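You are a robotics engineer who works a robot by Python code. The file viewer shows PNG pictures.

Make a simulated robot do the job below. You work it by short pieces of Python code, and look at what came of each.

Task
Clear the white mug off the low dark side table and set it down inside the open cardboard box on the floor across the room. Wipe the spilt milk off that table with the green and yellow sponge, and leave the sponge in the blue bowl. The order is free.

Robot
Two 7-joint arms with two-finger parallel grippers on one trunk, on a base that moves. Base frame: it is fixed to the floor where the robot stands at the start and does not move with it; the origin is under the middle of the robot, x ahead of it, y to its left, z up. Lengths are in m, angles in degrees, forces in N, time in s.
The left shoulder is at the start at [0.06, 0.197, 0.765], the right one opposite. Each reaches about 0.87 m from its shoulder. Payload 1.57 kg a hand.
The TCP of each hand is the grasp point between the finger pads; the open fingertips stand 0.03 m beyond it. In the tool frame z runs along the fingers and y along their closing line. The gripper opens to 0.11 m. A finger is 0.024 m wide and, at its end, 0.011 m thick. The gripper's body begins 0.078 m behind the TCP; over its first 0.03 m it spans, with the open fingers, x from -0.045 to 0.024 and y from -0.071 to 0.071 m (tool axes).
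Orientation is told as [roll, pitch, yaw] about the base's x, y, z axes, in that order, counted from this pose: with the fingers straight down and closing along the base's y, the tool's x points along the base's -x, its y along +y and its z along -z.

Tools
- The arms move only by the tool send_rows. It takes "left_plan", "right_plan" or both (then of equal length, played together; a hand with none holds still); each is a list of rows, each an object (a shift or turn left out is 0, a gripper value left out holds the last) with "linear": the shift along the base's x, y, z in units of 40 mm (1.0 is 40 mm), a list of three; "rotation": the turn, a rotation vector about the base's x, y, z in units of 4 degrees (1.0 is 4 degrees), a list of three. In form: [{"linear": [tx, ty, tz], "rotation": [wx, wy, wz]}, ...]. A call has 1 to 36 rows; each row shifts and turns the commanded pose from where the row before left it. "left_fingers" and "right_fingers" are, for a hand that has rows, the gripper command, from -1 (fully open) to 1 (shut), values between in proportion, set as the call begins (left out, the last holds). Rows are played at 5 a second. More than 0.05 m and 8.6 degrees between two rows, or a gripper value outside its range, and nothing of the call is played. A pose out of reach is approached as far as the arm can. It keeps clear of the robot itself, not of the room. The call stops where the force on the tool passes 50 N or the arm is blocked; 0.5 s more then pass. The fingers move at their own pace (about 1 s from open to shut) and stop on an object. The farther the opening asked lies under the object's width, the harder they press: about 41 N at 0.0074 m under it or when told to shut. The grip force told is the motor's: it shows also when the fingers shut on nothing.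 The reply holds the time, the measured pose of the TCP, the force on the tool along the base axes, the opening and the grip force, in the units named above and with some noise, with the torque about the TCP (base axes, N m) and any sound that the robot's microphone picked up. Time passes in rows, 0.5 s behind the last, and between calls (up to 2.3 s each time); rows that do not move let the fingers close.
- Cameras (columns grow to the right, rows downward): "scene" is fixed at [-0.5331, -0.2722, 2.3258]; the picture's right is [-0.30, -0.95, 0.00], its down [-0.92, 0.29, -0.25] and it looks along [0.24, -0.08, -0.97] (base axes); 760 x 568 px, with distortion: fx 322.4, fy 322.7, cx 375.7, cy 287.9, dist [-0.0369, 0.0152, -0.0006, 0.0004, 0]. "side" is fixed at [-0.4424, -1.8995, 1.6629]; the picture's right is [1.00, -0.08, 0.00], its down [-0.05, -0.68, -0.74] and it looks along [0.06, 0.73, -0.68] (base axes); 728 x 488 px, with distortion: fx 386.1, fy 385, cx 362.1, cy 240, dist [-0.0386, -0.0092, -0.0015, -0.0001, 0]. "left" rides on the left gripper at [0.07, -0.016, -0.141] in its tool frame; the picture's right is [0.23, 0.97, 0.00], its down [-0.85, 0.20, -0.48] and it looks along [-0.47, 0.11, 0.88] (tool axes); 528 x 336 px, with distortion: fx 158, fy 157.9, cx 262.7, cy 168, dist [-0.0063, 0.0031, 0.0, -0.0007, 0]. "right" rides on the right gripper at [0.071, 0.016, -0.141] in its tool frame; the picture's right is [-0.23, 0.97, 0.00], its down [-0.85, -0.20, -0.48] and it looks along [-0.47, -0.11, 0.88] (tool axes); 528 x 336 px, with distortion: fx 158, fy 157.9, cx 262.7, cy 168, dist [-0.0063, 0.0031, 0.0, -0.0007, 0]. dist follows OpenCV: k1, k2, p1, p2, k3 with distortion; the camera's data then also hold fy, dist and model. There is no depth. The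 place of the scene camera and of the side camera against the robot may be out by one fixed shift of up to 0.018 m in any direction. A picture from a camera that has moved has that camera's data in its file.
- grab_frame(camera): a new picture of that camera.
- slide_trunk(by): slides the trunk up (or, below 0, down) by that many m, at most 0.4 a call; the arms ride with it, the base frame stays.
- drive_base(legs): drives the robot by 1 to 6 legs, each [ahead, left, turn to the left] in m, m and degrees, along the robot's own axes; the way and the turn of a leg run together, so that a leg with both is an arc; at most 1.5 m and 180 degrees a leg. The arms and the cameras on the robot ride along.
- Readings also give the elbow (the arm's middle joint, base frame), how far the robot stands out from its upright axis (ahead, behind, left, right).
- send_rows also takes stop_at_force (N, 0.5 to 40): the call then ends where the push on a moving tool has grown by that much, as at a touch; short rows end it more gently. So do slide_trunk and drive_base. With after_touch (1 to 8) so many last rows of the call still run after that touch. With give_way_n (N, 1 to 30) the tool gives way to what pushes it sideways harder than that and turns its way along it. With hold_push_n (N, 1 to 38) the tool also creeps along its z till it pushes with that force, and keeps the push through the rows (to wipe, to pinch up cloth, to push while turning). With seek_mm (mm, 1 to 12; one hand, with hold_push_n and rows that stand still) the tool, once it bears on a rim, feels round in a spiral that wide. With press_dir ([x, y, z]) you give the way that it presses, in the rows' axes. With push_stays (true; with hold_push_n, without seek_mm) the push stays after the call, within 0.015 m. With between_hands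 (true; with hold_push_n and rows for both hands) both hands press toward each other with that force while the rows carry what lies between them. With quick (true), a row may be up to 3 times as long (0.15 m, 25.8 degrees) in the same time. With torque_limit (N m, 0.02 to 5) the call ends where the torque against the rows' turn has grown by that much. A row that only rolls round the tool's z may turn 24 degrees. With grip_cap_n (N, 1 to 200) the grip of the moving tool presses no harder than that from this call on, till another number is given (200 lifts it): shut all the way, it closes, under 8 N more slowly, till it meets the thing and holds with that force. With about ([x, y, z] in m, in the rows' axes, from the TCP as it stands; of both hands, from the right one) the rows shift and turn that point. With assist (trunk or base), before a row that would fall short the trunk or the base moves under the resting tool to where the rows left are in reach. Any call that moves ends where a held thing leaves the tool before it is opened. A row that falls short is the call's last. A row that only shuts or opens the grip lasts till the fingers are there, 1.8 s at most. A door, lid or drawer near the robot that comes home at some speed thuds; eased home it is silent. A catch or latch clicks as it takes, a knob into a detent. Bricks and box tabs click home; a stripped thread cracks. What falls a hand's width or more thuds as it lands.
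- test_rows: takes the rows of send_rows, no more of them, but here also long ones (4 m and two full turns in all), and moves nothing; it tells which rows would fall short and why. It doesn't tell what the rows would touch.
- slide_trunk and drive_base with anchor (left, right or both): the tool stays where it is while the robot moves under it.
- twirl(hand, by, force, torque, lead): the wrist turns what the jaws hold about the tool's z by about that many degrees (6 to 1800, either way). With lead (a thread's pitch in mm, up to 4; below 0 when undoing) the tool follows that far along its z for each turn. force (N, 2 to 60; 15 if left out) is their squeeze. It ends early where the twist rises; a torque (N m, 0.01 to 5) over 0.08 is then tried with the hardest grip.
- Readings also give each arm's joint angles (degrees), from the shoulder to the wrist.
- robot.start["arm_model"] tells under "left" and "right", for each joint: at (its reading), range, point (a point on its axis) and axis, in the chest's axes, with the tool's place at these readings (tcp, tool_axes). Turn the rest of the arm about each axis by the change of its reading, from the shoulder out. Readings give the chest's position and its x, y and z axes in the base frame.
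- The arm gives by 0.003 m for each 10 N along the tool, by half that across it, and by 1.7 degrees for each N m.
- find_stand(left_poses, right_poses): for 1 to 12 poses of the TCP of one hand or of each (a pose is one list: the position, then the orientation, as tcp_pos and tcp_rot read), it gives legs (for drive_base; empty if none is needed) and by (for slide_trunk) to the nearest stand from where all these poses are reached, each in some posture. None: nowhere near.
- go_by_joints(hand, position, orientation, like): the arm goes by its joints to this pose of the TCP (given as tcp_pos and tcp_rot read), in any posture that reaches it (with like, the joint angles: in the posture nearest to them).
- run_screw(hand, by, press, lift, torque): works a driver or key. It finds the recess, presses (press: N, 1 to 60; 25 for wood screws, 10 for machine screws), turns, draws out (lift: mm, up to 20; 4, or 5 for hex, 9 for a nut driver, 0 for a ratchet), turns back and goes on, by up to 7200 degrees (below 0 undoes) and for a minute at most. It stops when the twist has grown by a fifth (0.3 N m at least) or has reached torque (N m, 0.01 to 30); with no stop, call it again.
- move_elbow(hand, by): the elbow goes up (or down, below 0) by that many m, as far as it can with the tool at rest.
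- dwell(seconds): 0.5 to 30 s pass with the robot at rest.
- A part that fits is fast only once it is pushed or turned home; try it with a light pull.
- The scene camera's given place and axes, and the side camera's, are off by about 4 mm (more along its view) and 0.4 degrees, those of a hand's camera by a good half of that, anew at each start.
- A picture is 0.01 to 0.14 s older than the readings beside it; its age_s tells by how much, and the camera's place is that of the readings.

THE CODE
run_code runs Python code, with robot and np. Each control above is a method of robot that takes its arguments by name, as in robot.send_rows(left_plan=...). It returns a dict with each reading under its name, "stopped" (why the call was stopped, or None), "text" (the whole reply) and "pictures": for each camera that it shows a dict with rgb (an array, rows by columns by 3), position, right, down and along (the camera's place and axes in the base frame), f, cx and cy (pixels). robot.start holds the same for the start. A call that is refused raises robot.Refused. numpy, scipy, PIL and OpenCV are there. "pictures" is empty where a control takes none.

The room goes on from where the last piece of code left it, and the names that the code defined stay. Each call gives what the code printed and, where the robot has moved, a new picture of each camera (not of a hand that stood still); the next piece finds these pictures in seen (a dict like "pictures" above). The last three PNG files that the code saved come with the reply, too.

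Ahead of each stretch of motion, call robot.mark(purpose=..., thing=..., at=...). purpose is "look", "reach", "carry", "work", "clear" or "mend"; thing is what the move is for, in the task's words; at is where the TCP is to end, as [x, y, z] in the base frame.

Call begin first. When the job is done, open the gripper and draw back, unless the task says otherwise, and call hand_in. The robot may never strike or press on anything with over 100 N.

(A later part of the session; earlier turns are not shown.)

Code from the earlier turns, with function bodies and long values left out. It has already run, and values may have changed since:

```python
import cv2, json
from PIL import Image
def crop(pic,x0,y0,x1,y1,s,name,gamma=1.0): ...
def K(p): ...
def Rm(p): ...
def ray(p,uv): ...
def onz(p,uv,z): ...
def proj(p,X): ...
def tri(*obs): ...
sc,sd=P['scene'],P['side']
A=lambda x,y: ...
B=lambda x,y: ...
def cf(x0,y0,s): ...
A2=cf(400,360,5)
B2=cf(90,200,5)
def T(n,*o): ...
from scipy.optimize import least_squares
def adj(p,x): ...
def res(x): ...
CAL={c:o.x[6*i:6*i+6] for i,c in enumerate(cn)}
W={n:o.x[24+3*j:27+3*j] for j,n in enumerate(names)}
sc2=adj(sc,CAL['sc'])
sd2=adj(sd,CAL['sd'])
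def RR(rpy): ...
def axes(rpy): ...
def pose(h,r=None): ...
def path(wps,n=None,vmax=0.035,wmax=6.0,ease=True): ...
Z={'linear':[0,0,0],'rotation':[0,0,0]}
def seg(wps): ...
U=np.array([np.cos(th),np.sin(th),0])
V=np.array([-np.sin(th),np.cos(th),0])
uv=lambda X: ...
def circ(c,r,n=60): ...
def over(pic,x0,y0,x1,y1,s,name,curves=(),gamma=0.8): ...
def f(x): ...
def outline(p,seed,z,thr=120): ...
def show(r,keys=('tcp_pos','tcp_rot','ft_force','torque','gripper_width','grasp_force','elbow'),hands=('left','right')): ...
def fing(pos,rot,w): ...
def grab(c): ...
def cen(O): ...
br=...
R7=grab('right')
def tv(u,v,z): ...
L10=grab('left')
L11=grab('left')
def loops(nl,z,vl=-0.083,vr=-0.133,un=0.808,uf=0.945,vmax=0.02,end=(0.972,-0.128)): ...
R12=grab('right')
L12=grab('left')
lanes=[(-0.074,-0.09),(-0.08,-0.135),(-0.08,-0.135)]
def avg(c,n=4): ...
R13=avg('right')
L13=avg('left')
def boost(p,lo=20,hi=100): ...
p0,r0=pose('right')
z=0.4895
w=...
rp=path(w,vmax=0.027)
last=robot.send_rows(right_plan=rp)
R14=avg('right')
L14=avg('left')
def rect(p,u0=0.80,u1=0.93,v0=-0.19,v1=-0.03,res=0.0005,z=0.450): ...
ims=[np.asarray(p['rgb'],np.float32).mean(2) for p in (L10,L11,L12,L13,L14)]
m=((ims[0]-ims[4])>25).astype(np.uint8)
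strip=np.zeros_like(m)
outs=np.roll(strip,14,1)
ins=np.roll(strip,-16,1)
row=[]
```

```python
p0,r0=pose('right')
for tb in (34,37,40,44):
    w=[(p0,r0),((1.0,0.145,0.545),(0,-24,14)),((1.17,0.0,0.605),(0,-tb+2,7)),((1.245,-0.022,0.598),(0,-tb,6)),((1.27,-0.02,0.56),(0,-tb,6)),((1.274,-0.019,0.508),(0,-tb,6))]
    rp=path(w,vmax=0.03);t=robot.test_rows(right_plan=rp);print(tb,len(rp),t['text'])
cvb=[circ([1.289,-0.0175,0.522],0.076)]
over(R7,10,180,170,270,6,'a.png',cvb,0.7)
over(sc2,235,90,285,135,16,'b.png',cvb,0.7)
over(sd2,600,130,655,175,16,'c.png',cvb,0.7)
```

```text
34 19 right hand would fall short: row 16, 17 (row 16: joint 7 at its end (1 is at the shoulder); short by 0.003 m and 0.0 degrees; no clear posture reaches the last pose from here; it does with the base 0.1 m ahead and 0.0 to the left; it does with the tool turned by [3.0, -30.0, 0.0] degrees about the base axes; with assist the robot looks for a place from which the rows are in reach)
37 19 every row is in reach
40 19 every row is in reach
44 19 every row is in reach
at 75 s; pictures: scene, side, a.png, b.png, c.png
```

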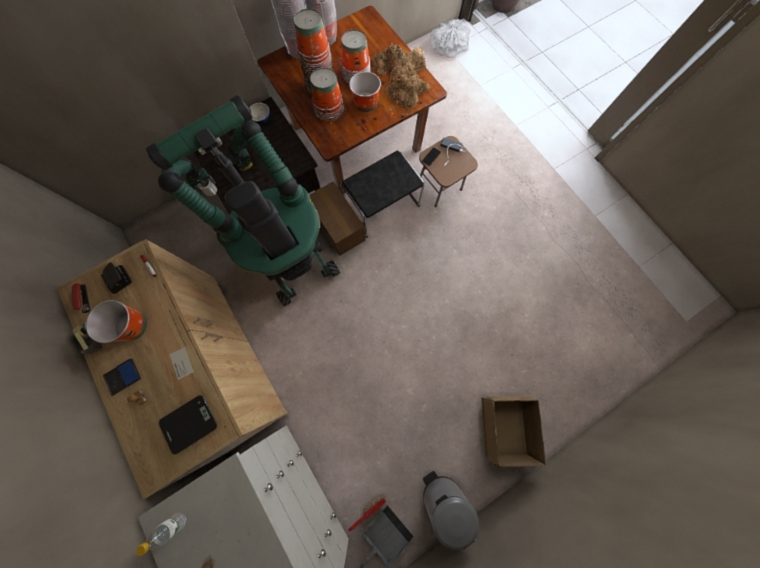

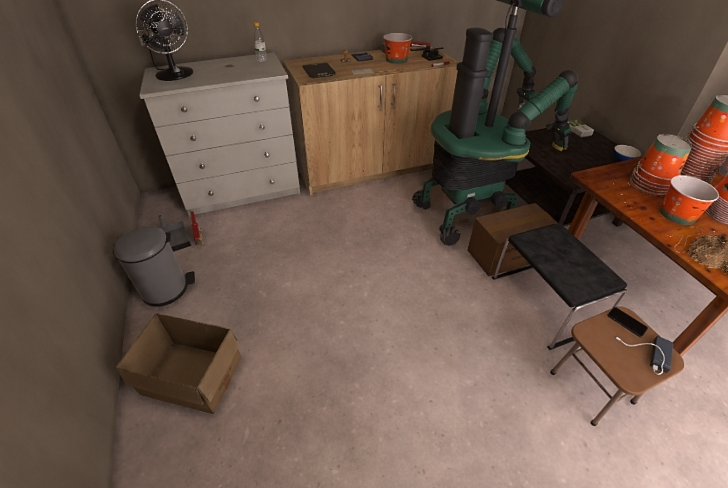

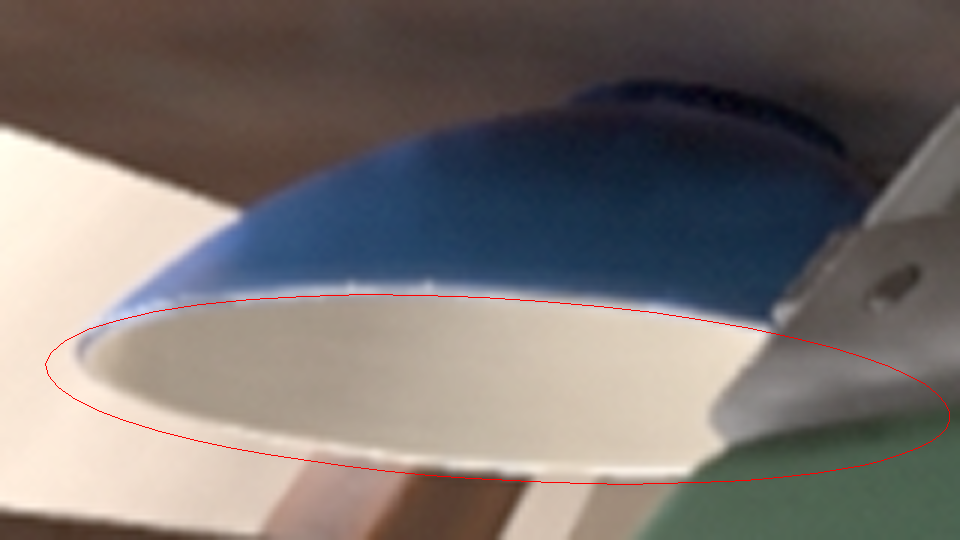

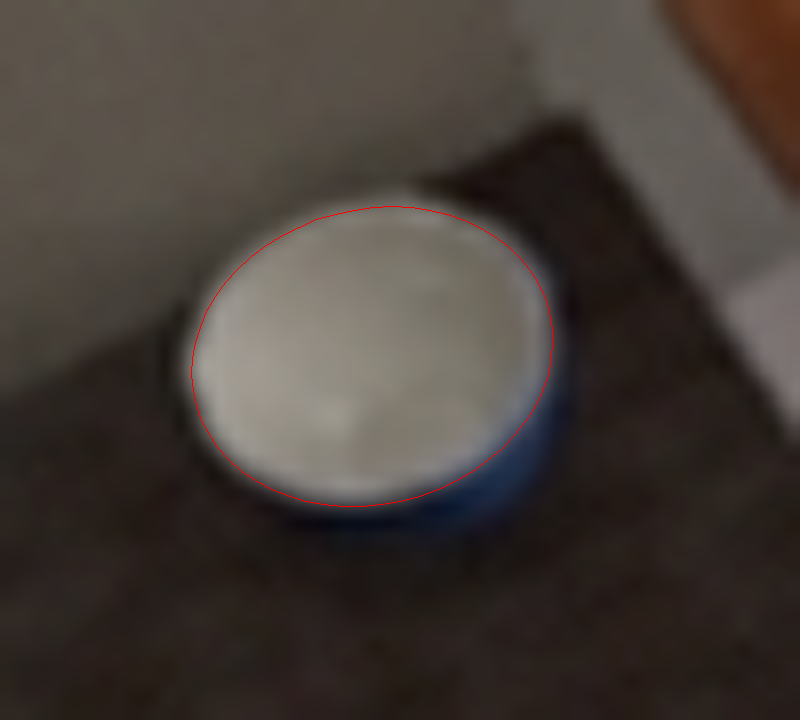

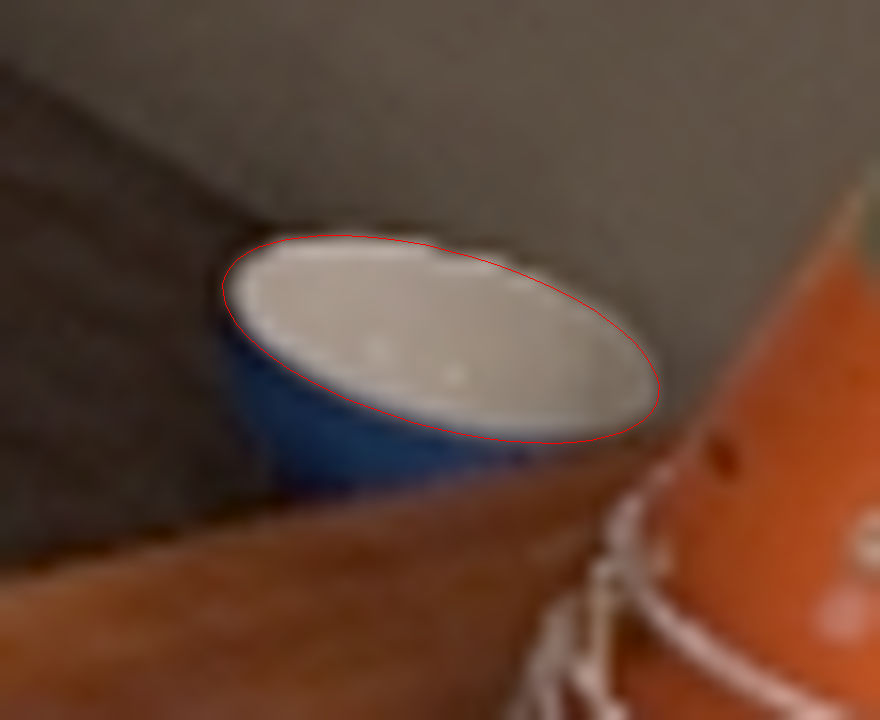

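```python
p0,r0=pose('right');tb=38
robot.mark(purpose='carry',thing='green and yellow sponge',at=[1.274,-0.019,0.508])
w=[(p0,r0),((0.99,0.15,0.54),(0,-24,14)),((1.15,0.01,0.602),(0,-tb+2,7)),((1.245,-0.022,0.592),(0,-tb,6))]
rp=path(w,vmax=0.03)
last=robot.send_rows(right_plan=rp);print(last['text'])
R15=grab('right');L15=avg('left')
over(R15,170,60,360,220,6,'a.png',cvb,0.8)
crop(boost(L15,15,90),0,0,300,260,4,'b.png')
```

```text
time: 79.1
left_tcp_pos: [0.7836, 0.3813, 0.6104]
left_tcp_rot: [0.0, -10.1, 15.0]
left_ft_force: [-0.1, -0.3, -2.9]
left_torque: [-0.02, 0.01, -0.02]
left_gripper_width: 0.0798
left_grasp_force: 24.4
left_joint angles: [38.2, 18.0, 41.5, 124.0, -22.1, 33.7, 18.8]
left_elbow: [0.5013, 0.3568, 1.0501]
right_tcp_pos: [1.2446, -0.0219, 0.5897]
right_tcp_rot: [0.2, -38.4, 5.7]
right_ft_force: [-0.4, 0.1, -0.3]
right_torque: [0.0, 0.01, -0.02]
right_gripper_width: 0.0581
right_grasp_force: 4.1
right_joint angles: [24.8, 67.2, 39.7, 53.3, 122.7, -34.4, -151.0]
right_elbow: [0.8035, -0.1341, 0.8616]
right joints allow a turn about the tool's z of: [340.0, -20.0]
trunk travel left (down, up): [-0.26, 0.73]
robot x, y, heading: [0.4006, 0.0737, 14.8]
stands out: [0.825, 0.331, 0.311, 0.373]
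chest position: [0.4033, 0.0689, 0.7639]
chest axes: [[0.9673, 0.2536, -0.003], [-0.2536, 0.9673, 0.0002], [0.0029, 0.0006, 1.0]]
stops so far: 2
at 79 s; pictures: scene, right, side, a.png, b.png
```

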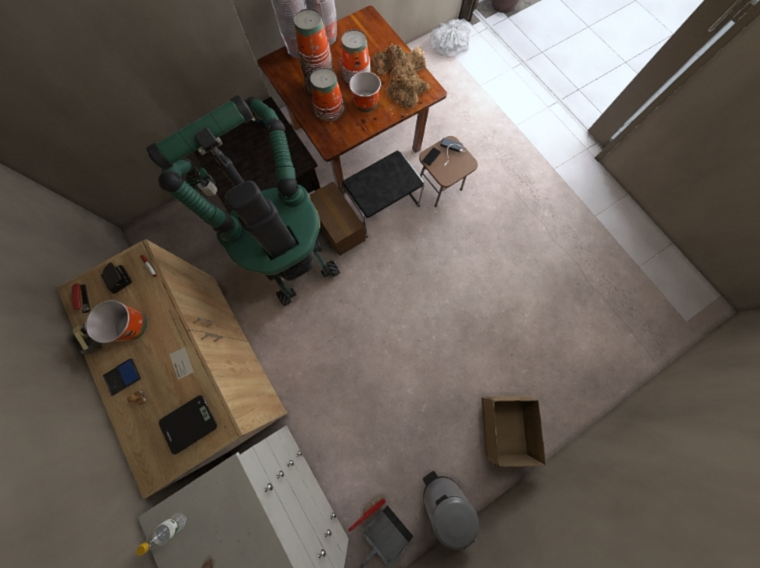

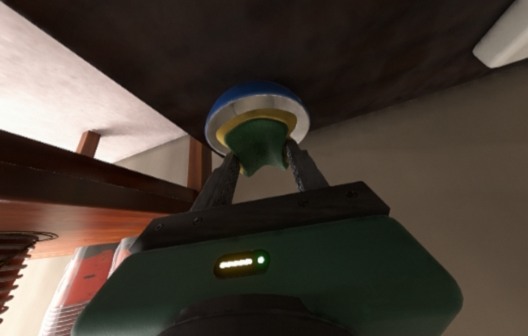

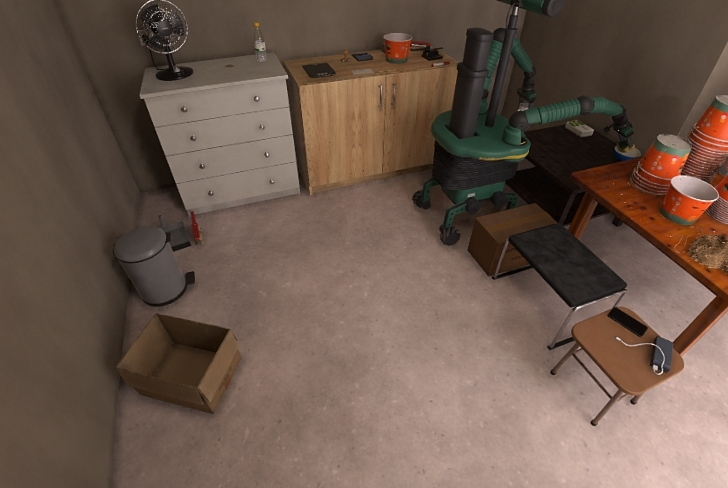

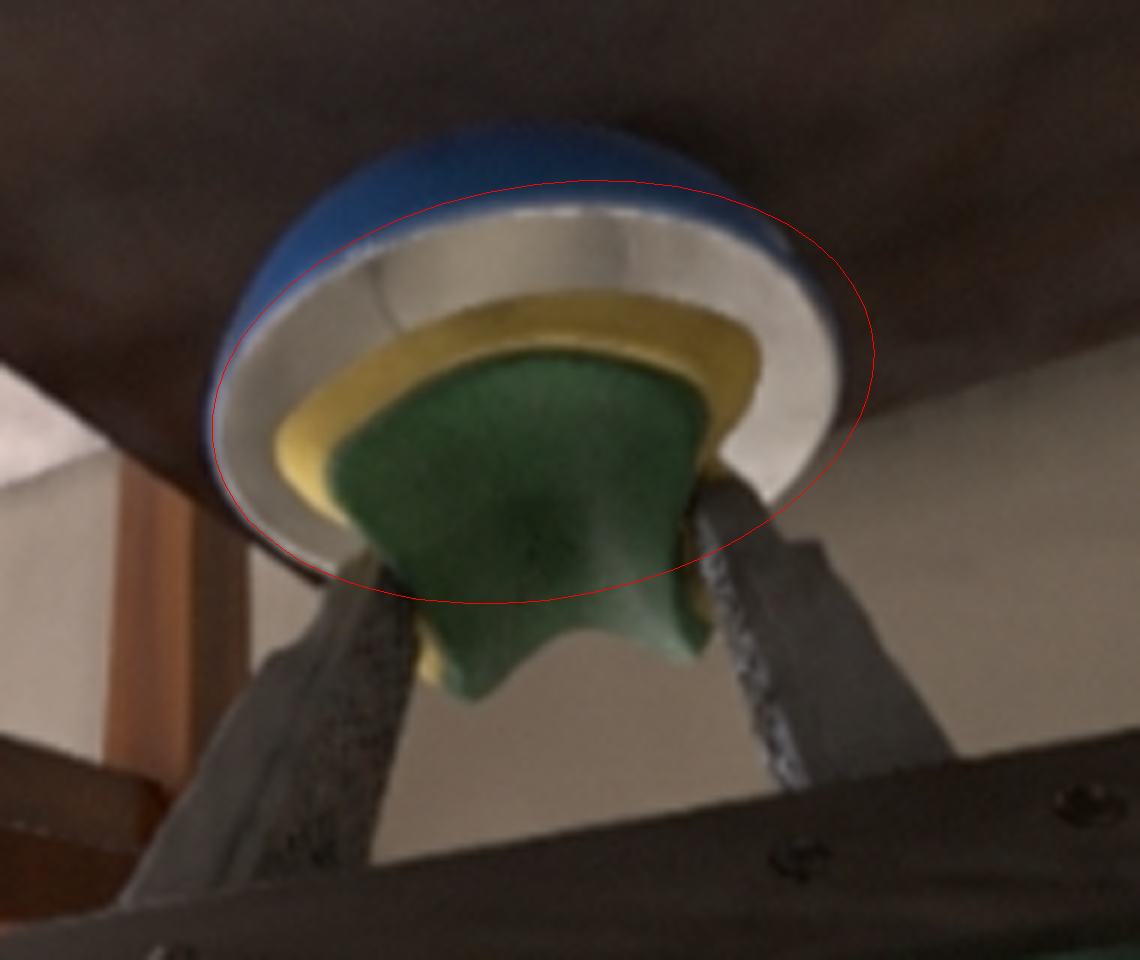

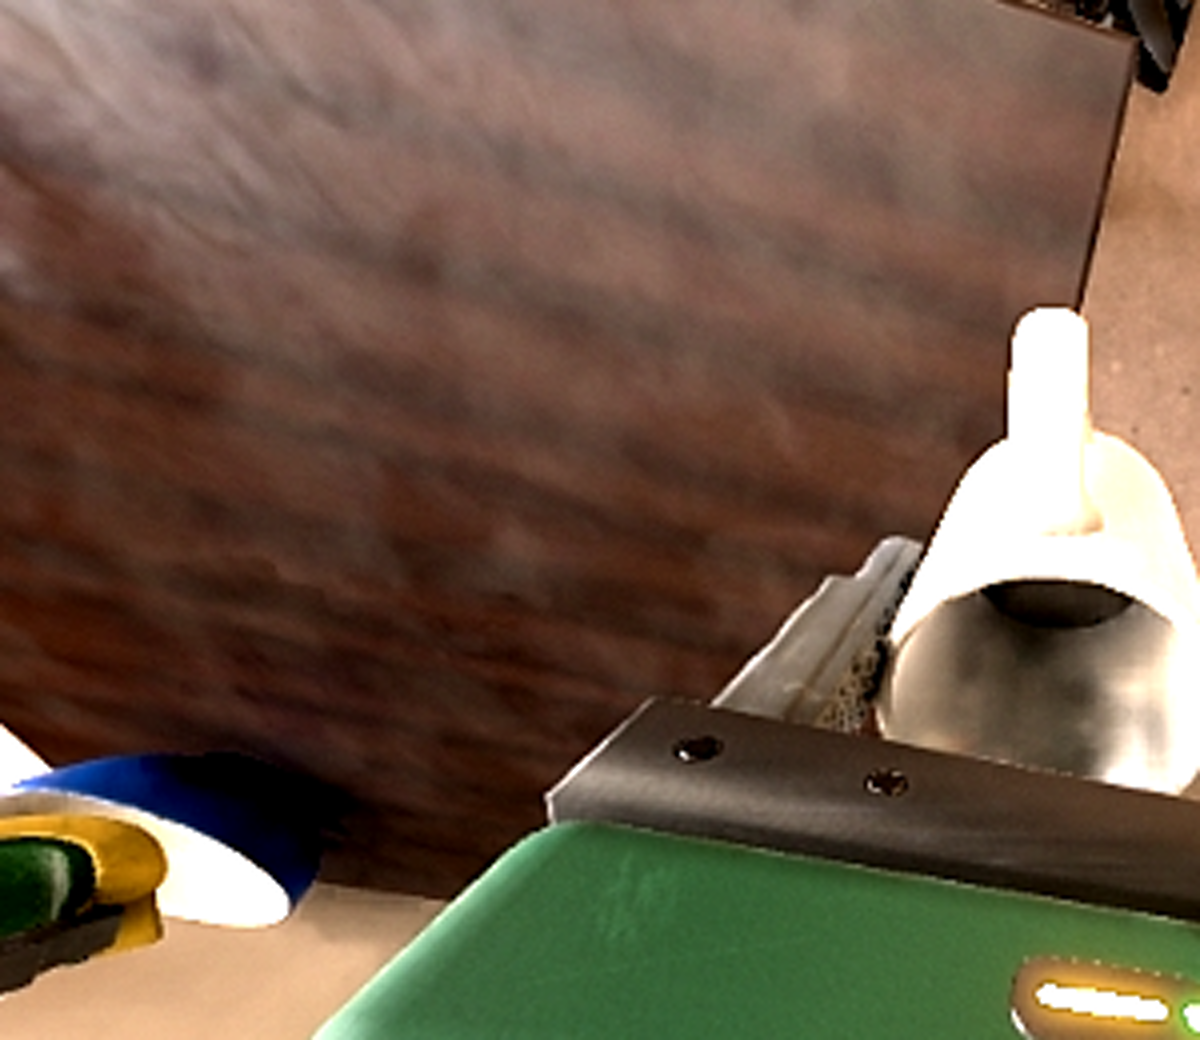

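```python
Q=cf(170,60,6);Q7=cf(10,180,6)
b15=[(R15,Q(*a)) for a in[(210,420),(240,340),(330,265),(450,218),(580,205),(700,222),(790,275),(838,360),(825,435),(775,500),(235,505),(320,572)]]
b7=[(R7,Q7(*a)) for a in[(78,352),(150,305),(350,286),(550,292),(750,322),(180,425),(350,456),(560,473),(680,474)]]
o=least_squares(lambda x:[np.linalg.norm(onz(p,u,x[2])[:2]-x[:2])-x[3] for p,u in br[:10]+b15+b15+b7],[1.289,-0.018,0.522,0.078]);print('bowl',o.x,np.abs(o.fun).max())
bowl=o.x
for z in (0.516,0.519,0.522):
  o=least_squares(lambda x:[np.linalg.norm(onz(p,u,z)[:2]-x[:2])-x[2] for p,u in b15],[1.289,-0.018,0.078]);print('bowl',z,o.x,np.abs(o.fun).max())
p0,r0=pose('right')
for tb in (38,39,41):
  rp=path([(p0,r0),((1.268,-0.021,0.566),(0,-tb,6)),((1.277,-0.0205,0.526),(0,-tb,6))],vmax=0.018)
  print(tb,robot.test_rows(right_plan=rp)['text'])
```

```text
bowl [ 1.2956 -0.0219  0.5184  0.0757] 0.003782851019879477
bowl 0.516 [ 1.2985 -0.0217  0.0762] 0.0008432120184291014
bowl 0.519 [ 1.2943 -0.0216  0.0746] 0.0008250401923611678
bowl 0.522 [ 1.29   -0.0216  0.0729] 0.0008068652389719433
38 every row is in reach
39 every row is in reach
41 every row is in reach
at 79 s; pictures: scene, side
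```

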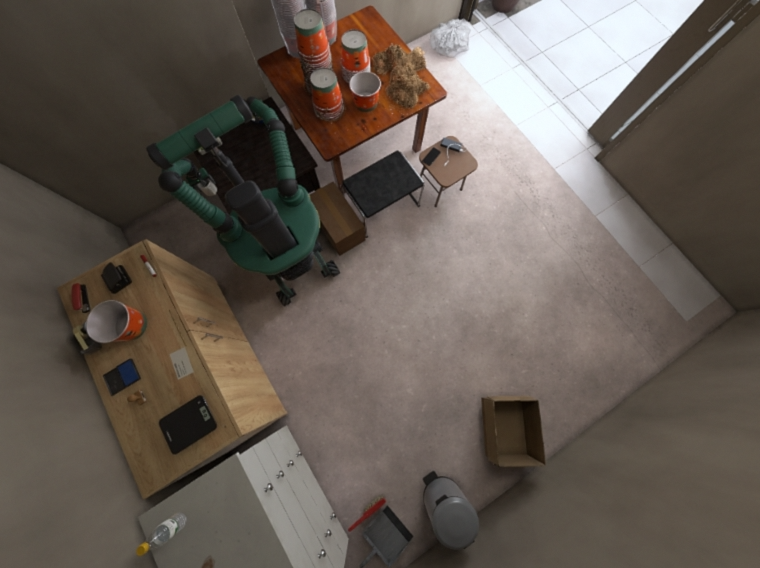

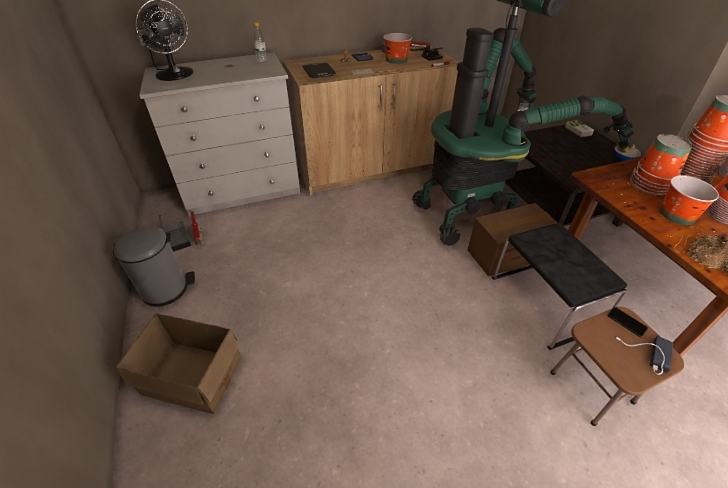

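```python
p0,r0=pose('right');tb=39.5
g=[1.279,-0.0215,0.526]
robot.mark(purpose='carry',thing='green and yellow sponge',at=g)
rp=path([(p0,r0),((1.27,-0.0215,0.566),(0,-tb,6)),(g,(0,-tb,6))],vmax=0.018)
t=robot.test_rows(right_plan=rp);print(t['text'])
if 'every row' in t['text']:
    last=robot.send_rows(right_plan=rp);show(last,hands=('right',));print(last['right_joint angles'])
    R16=grab('right');L16=grab('left');cvb=[circ(bowl[:3],bowl[3])]
    over(R16,150,70,380,230,5,'a.png',cvb,0.8)
    crop(L16,0,170,130,260,8,'b.png',0.7)
```

```text
every row is in reach
t 81.0 stopped None
right {'tcp_pos': [1.2794, -0.0214, 0.5273], 'tcp_rot': [-0.4, -39.3, 6.2], 'ft_force': [-0.4, -0.1, -0.1], 'torque': [-0.01, 0.0, 0.03], 'gripper_width': 0.0581, 'grasp_force': 4.5, 'elbow': [0.824, -0.0955, 0.7646]}
[17.3, 85.2, 44.6, 25.6, 123.7, -38.0, -164.6]
at 81 s; pictures: scene, right, side, a.png, b.png
```

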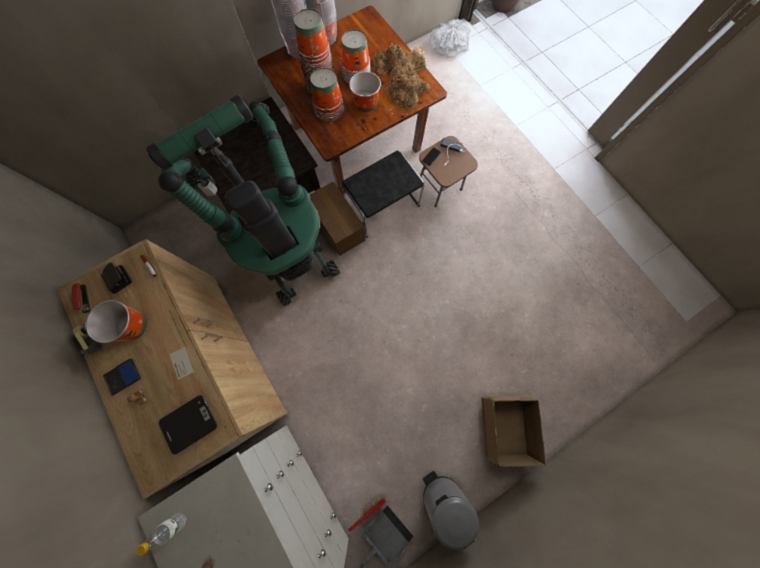

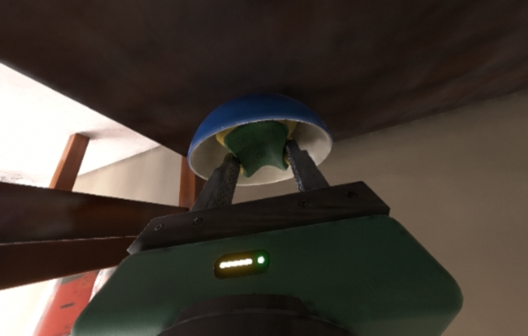

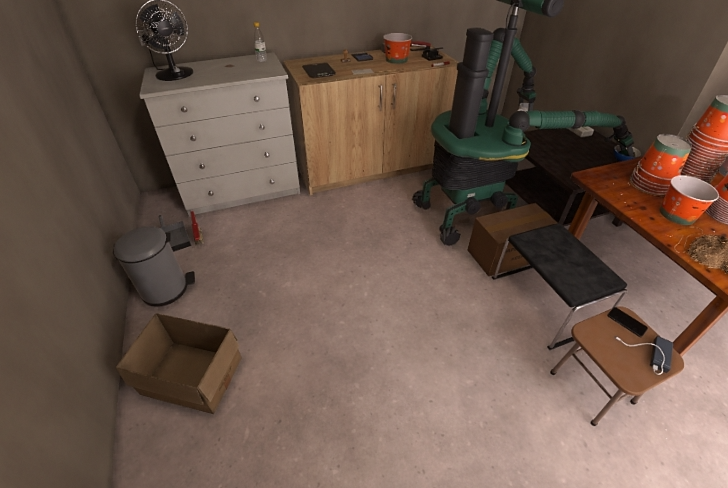

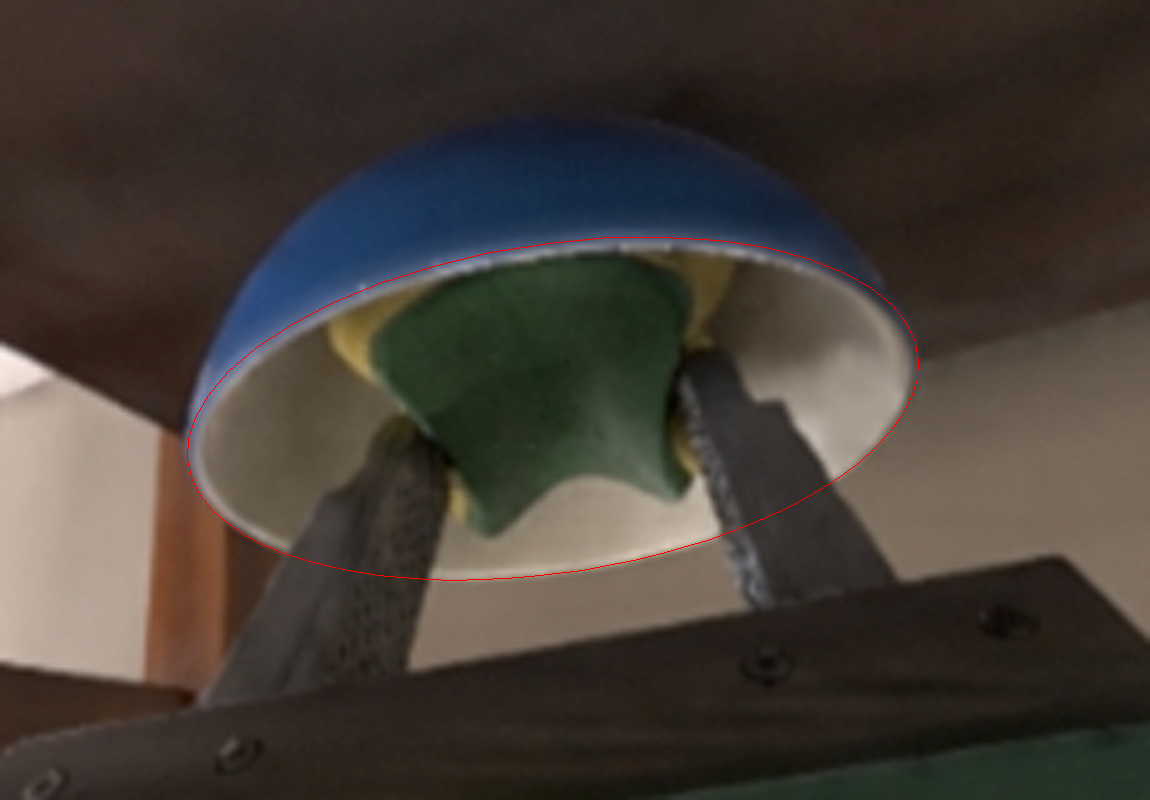

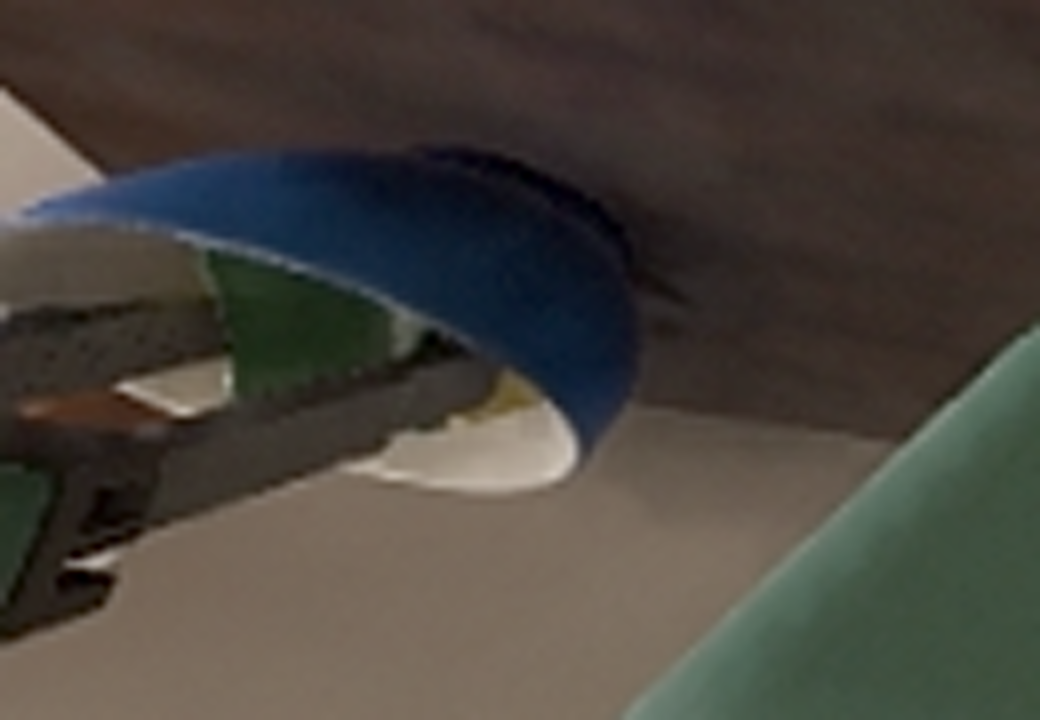

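```python
def rf(x,y,z,r=None):
    X,Y,h=(r or last)['robot x, y, heading'];h=np.radians(h)
    return np.array([X+x*np.cos(h)-y*np.sin(h),Y+x*np.sin(h)+y*np.cos(h),z])
p0,r0=pose('right');e=rf(0.44,-0.19,0.63)
rp=[Z]*4+path([(p0,r0),((1.262,-0.023,0.565),r0),((1.20,-0.025,0.615),(0,-36,7)),(e,(0,-10,15))],vmax=0.032)
t=robot.test_rows(right_plan=rp);print(len(rp),t['text'])
if 'every row' in t['text']:
    robot.mark(purpose='clear',thing='green and yellow sponge',at=[float(x) for x in e])
    last=robot.send_rows(right_plan=rp,right_fingers=1-2*0.102/0.11);print(last['text'])
    s1=grab('scene');s2=grab('side')
    over(adj(s1,CAL['sc']),185,85,325,205,7,'a.png',[circ([1.289,-0.0175,0.522],0.076)],0.7)
    over(adj(s2,CAL['sd']),520,105,660,195,7,'b.png',[circ([1.289,-0.0175,0.522],0.076)],0.7)
```

```text
21 every row is in reach
time: 86.2
left_tcp_pos: [0.7835, 0.3814, 0.6105]
left_tcp_rot: [0.0, -10.1, 15.0]
left_ft_force: [0.0, 0.6, -3.5]
left_torque: [0.02, -0.03, 0.0]
left_gripper_width: 0.0798
left_grasp_force: 24.1
left_joint angles: [38.0, 18.3, 41.4, 123.9, -22.3, 33.7, 18.9]
left_elbow: [0.5019, 0.3593, 1.0512]
right_tcp_pos: [0.873, 0.0015, 0.6286]
right_tcp_rot: [0.3, -10.0, 15.0]
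right_ft_force: [1.0, -0.3, -0.6]
right_torque: [0.01, -0.02, -0.04]
right_gripper_width: 0.1018
right_grasp_force: 0.1
right_joint angles: [60.5, 27.2, 73.0, 124.3, 139.0, -43.9, -142.8]
right_elbow: [0.6412, -0.1909, 1.0356]
right joints allow a turn about the tool's z of: [330.0, -50.0]
trunk travel left (down, up): [-0.26, 0.73]
robot x, y, heading: [0.4005, 0.0737, 14.8]
stands out: [0.478, 0.331, 0.311, 0.38]
chest position: [0.4012, 0.0721, 0.7636]
chest axes: [[0.9673, 0.2535, -0.0022], [-0.2535, 0.9673, 0.0], [0.0021, 0.0006, 1.0]]
stops so far: 2
at 86 s; pictures: scene, right, side, a.png, b.png
```

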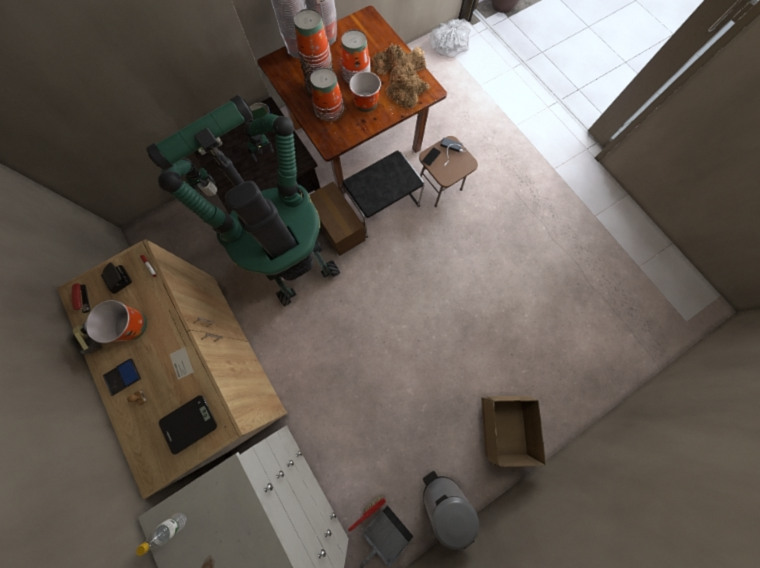

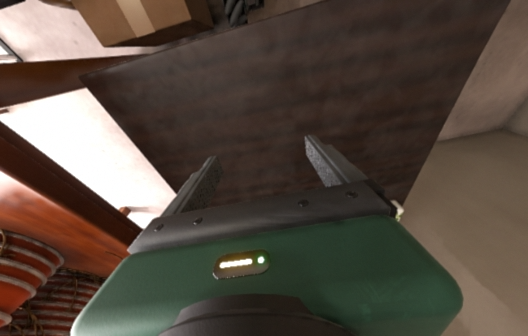

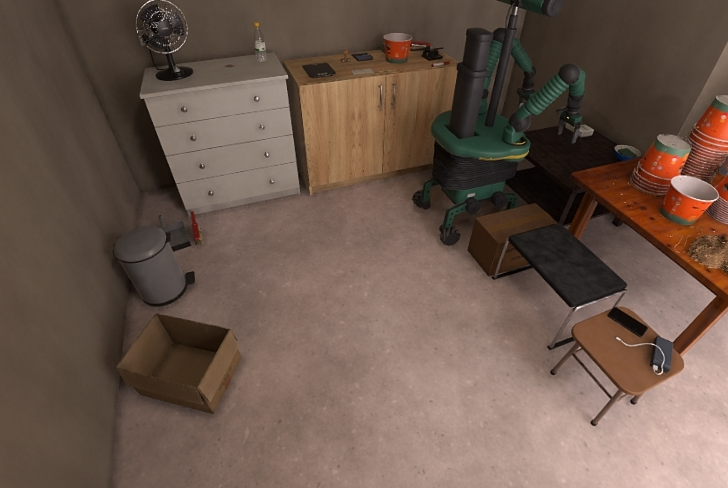

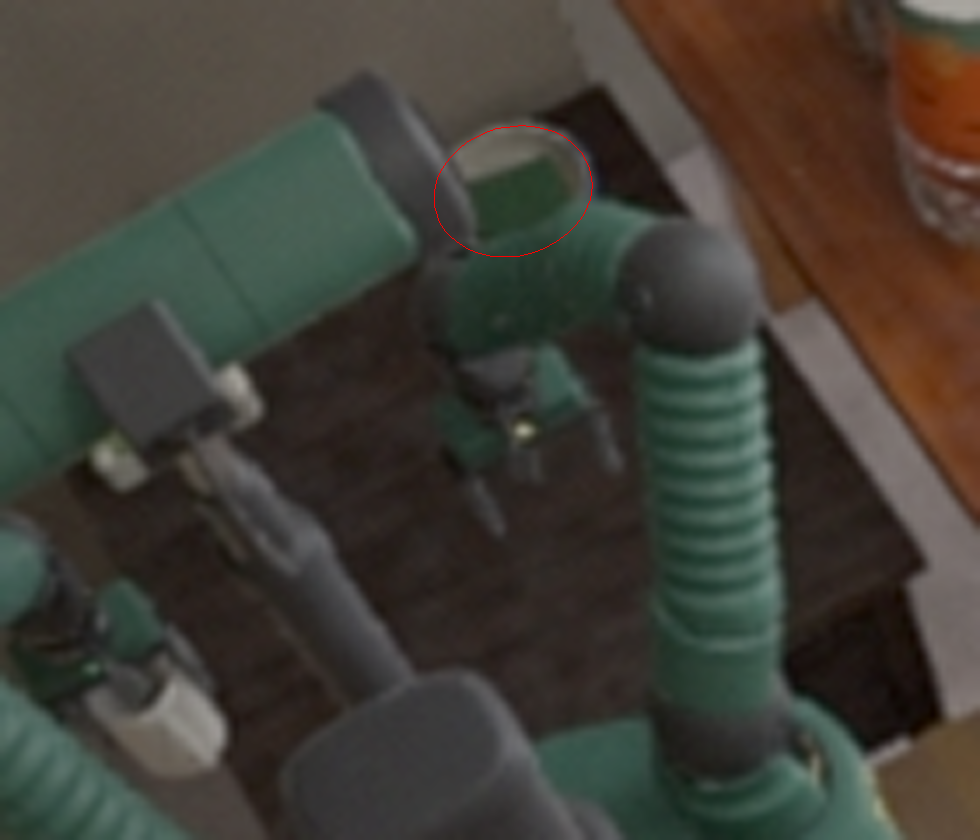

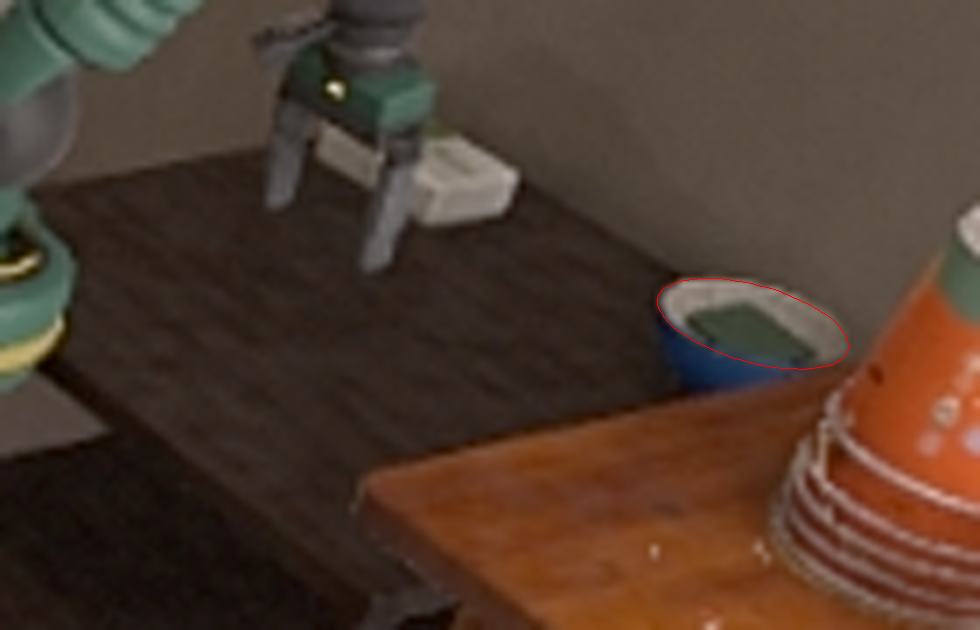

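```python
R17=avg('right');crop(boost(R17,15,100),60,0,528,240,2.6,'a.png')
def leg_to(a,b):
    th=np.radians(b[2]-a[2]);h=np.radians(a[2])+th/2;d=np.array(b[:2])-a[:2]
    k=1 if abs(th)<1e-6 else (th/2)/np.sin(th/2)
    return [float(k*(d[0]*np.cos(h)+d[1]*np.sin(h))),float(k*(-d[0]*np.sin(h)+d[1]*np.cos(h))),float(b[2]-a[2])]
def sim(a,legs,n=12):
    out=[np.array(a,float)]
    for l in legs:
        for i in range(n):
            x,y,h=out[-1];hm=np.radians(h+l[2]/n/2)
            out.append(np.array([x+(l[0]*np.cos(hm)-l[1]*np.sin(hm))/n,y+(l[0]*np.sin(hm)+l[1]*np.cos(hm))/n,h+l[2]/n]))
    return out
bc=np.mean([W['box%d'%i] for i in(1,2,3,4)],0);hb=162.7
fw=np.array([np.cos(np.radians(hb)),np.sin(np.radians(hb))]);lf=np.array([-fw[1],fw[0]])
st=bc[:2]-0.585*fw-0.19*lf;print(bc,st)
a0=np.array(last['robot x, y, heading'])
wp=[a0,np.r_[tv(-0.08,-0.015,0)[:2],14.8],np.array([-0.36,-0.50,80]),np.r_[st,hb]]
legs=[leg_to(wp[i],wp[i+1]) for i in range(3)];print(legs)
tr_=sim(a0,legs);print(tr_[-1])
xs=np.arange(-1.9,1.6,0.004);ys=np.arange(1.0,-1.8,-0.004)
XX,YY=np.meshgrid(xs,ys);q=proj(sc2,np.c_[XX.ravel(),YY.ravel(),0*XX.ravel()]).reshape(*XX.shape,2).astype(np.float32)
mp=cv2.remap(sc['rgb'],q[...,0],q[...,1],cv2.INTER_LINEAR).copy()
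px=lambda P_:np.array([[(p[0]+1.9)/0.004,(1.0-p[1])/0.004] for p in P_]).round().astype(np.int32)
fp=np.array([(0.29,0.24),(0.1,0.31),(-0.29,0.25),(-0.33,0),(-0.29,-0.25),(0.1,-0.31),(0.29,-0.24)]);ar=np.array([(0.15,0.31),(0.48,0.28),(0.48,-0.27),(0.17,-0.38)])
for s in tr_[::2]:
    h=np.radians(s[2]);Rz=np.array([[np.cos(h),-np.sin(h)],[np.sin(h),np.cos(h)]])
    cv2.polylines(mp,[px(fp@Rz.T+s[:2])],True,(0,0,255),1);cv2.polylines(mp,[px(ar@Rz.T+s[:2])],False,(255,255,0),1)
for poly in ([W['box%d'%i] for i in(1,2,3,4)],[W['cNLt'],W['cNRt'],(0.795,-0.37),(0.736,-0.147)],[(0.42,0.68),(-0.65,0.39)],[(0.39,-0.5),(0.547,-0.973)]):
    cv2.polylines(mp,[px(poly)],True,(255,0,0),2)
Image.fromarray(mp).save('b.png')
```

```text
[-1.1612 -0.9831  0.2394] [-0.5462 -0.9756]
[[-0.48598627233734865, 0.01577198158505072, 0.0], [-0.5661993254612017, -0.10945514414583243, 65.2], [-0.33790494239409147, 0.4440005983679004, 82.69999999999999]]
[ -0.5464  -0.9761 162.7   ]
at 86 s; pictures: a.png, b.png
```

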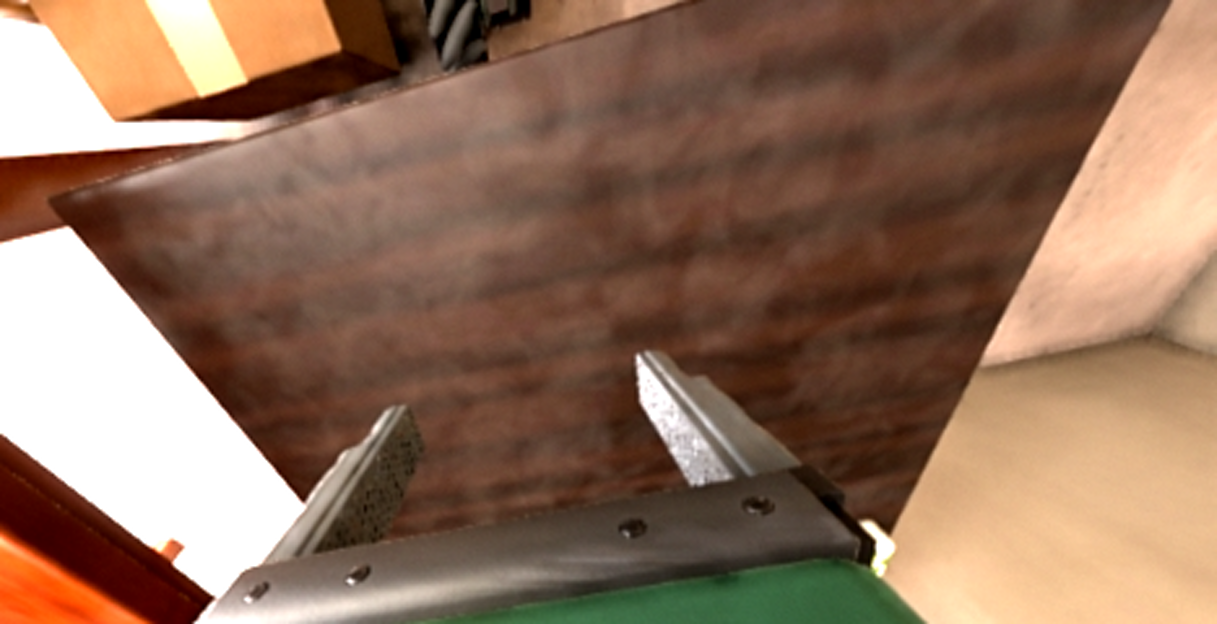

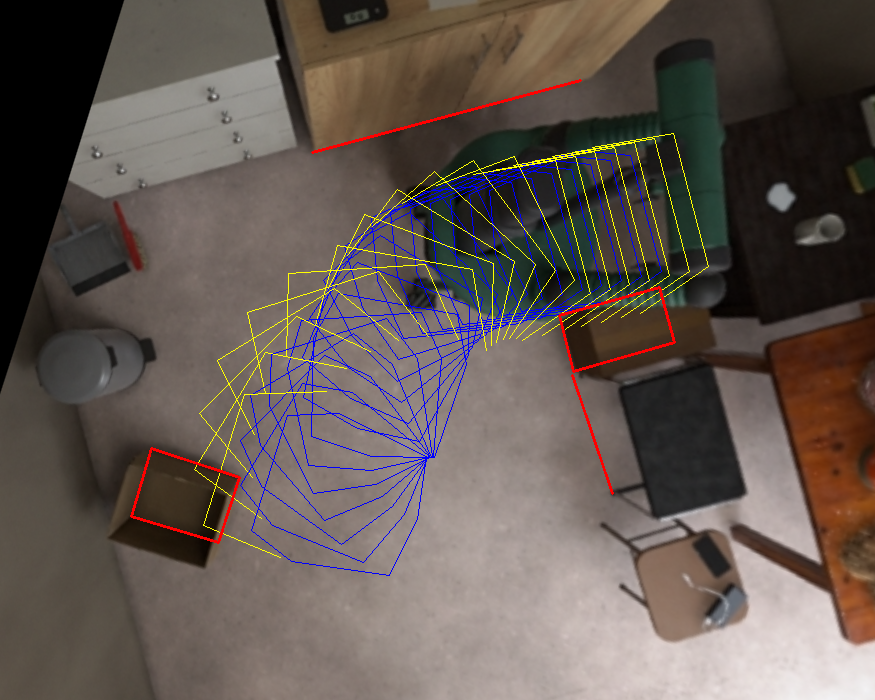

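```python
bp=np.array([W['box%d'%i][:2] for i in(1,2,3,4)],np.float32)
cp=np.array([W['cNLt'][:2],W['cNRt'][:2],(0.795,-0.37),(0.736,-0.147)],np.float32)
wh=np.array([(0.29,0.24),(0.29,0.17),(0.17,0.24),(-0.29,0.24),(-0.29,-0.24),(0.29,-0.24),(0.29,-0.17),(0.25,0)])
def clear(tr_,poly):
    m=9
    for s in tr_:
        h=np.radians(s[2]);Rz=np.array([[np.cos(h),-np.sin(h)],[np.sin(h),np.cos(h)]])
        for p in wh@Rz.T+s[:2]:m=min(m,-cv2.pointPolygonTest(poly,(float(p[0]),float(p[1])),True))
    return round(m,3)
st=bc[:2]-0.60*fw-0.19*lf
for mid in([-0.25,-0.65,100],[-0.25,-0.75,110],[-0.22,-0.8,120],[-0.28,-0.8,120]):
    wp=[a0,np.r_[tv(-0.06,-0.015,0)[:2],14.8],np.array(mid,float),np.r_[st,hb]]
    lg=[leg_to(wp[i],wp[i+1]) for i in range(3)];t_=sim(a0,lg,20)
    vmaxarm=max((np.r_[np.array([[np.cos(np.radians(s[2])),-np.sin(np.radians(s[2]))],[np.sin(np.radians(s[2])),np.cos(np.radians(s[2]))]])@a+s[:2],0]@V) for s in t_ for a in ar)
    print(mid,np.round(lg,3).tolist(),clear(t_,bp),clear(t_,cp),round(vmaxarm,3))
print('flap',tri((sc2,A2(437,183)),(sd2,B2(742,742))),tri((sc2,A2(650,182)),(sd2,B2(602,1012))))
print(robot.find_stand(left_poses=[[*rf(0.61,0.19,0.075),0,-10,14.8],[*rf(0.61,0.19,0.40),0,-10,14.8]])['text'])
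```

```text
[-0.25, -0.65, 100] [[-0.466, 0.016, 0.0], [-0.69, -0.186, 85.2], [-0.065, 0.452, 62.7]] 0.073 0.06 0.345
[-0.25, -0.75, 110] [[-0.466, 0.016, 0.0], [-0.82, -0.18, 95.2], [0.047, 0.374, 52.7]] 0.102 0.06 0.349
[-0.22, -0.8, 120] [[-0.466, 0.016, 0.0], [-0.895, -0.165, 105.2], [0.134, 0.343, 42.7]] 0.124 0.06 0.358
[-0.28, -0.8, 120] [[-0.466, 0.016, 0.0], [-0.922, -0.101, 105.2], [0.086, 0.305, 42.7]] 0.115 0.06 0.372
flap (array([-0.934 , -0.9163,  0.1032]), [0.0016, 0.0016]) (array([-1.0101, -1.1763,  0.1236]), [0.004, 0.004])
legs: [[0.075, 0.075, 0.0]]
by: -0.2
at 86 s; pictures: scene, side
```

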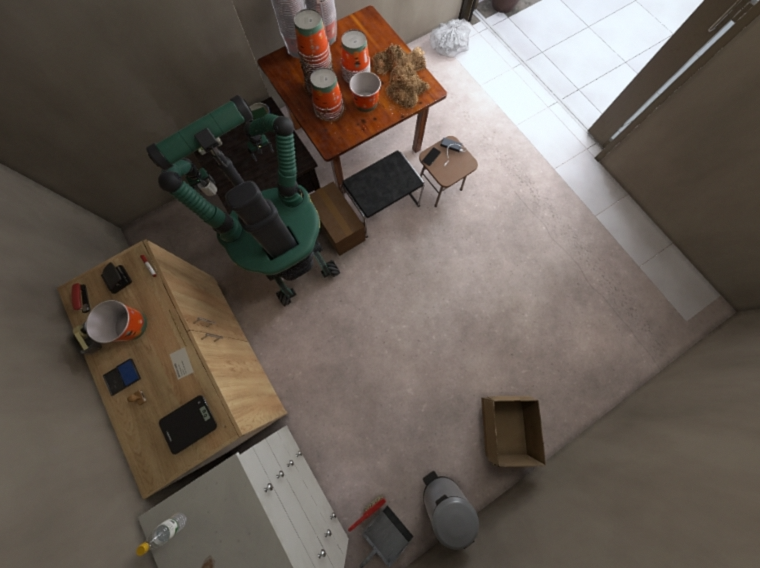

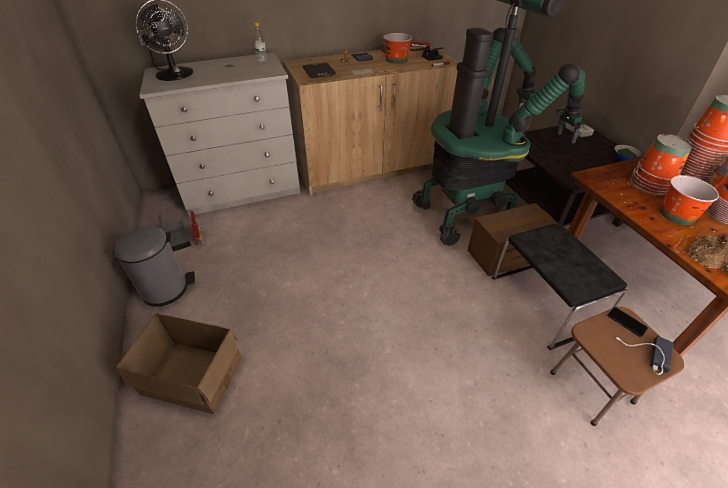

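```python
st=bc[:2]-0.59*fw-0.19*lf
wp=[a0,np.r_[tv(-0.06,-0.015,0)[:2],14.8],np.array([-0.22,-0.8,120.])]
robot.mark(purpose='carry',thing='white mug',at=[float(bc[0]),float(bc[1]),0.076])
last=robot.drive_base(legs=[leg_to(wp[i],wp[i+1]) for i in range(2)]);show(last,hands=('left',));print(last['robot x, y, heading'])
if last['stopped'] is None and last['left_gripper_width']>0.07:
    last=robot.drive_base(legs=[leg_to(np.array(last['robot x, y, heading']),np.r_[st,hb])]);print(last['text'])
```

```text
t 93.3 stopped None
left {'tcp_pos': [-0.6154, -0.5118, 0.6096], 'tcp_rot': [-0.1, -10.2, 120.3], 'ft_force': [-0.2, -0.3, -3.3], 'torque': [-0.01, 0.0, 0.0], 'gripper_width': 0.0798, 'grasp_force': 24.5, 'elbow': [-0.5207, -0.7776, 1.0533]}
[-0.2187, -0.7997, 119.9]
time: 96.1
left_tcp_pos: [-1.0255, -1.039, 0.609]
left_tcp_rot: [0.0, -10.2, 163.2]
left_ft_force: [-0.1, -0.5, -3.0]
left_torque: [0.0, 0.01, -0.01]
left_gripper_width: 0.0798
left_grasp_force: 24.4
left_joint angles: [38.1, 18.3, 41.4, 123.9, -22.3, 33.6, 18.9]
left_elbow: [-0.7733, -1.1693, 1.0518]
right_tcp_pos: [-0.9038, -0.6698, 0.6293]
right_tcp_rot: [0.3, -9.8, 163.3]
right_ft_force: [0.4, -0.1, 0.5]
right_torque: [0.01, -0.02, 0.03]
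right_gripper_width: 0.1018
right_grasp_force: 0.1
right_joint angles: [60.4, 27.2, 73.0, 124.2, 139.1, -44.0, -142.8]
right_elbow: [-0.6041, -0.6284, 1.0369]
trunk travel left (down, up): [-0.26, 0.73]
robot x, y, heading: [-0.5382, -0.9727, 162.8]
stands out: [0.478, 0.331, 0.312, 0.38]
chest position: [-0.5383, -0.9749, 0.7646]
chest axes: [[-0.9556, 0.2946, -0.0021], [-0.2946, -0.9556, -0.0004], [-0.0021, 0.0003, 1.0]]
stops so far: 2
at 96 s; pictures: scene, right, left, side
```

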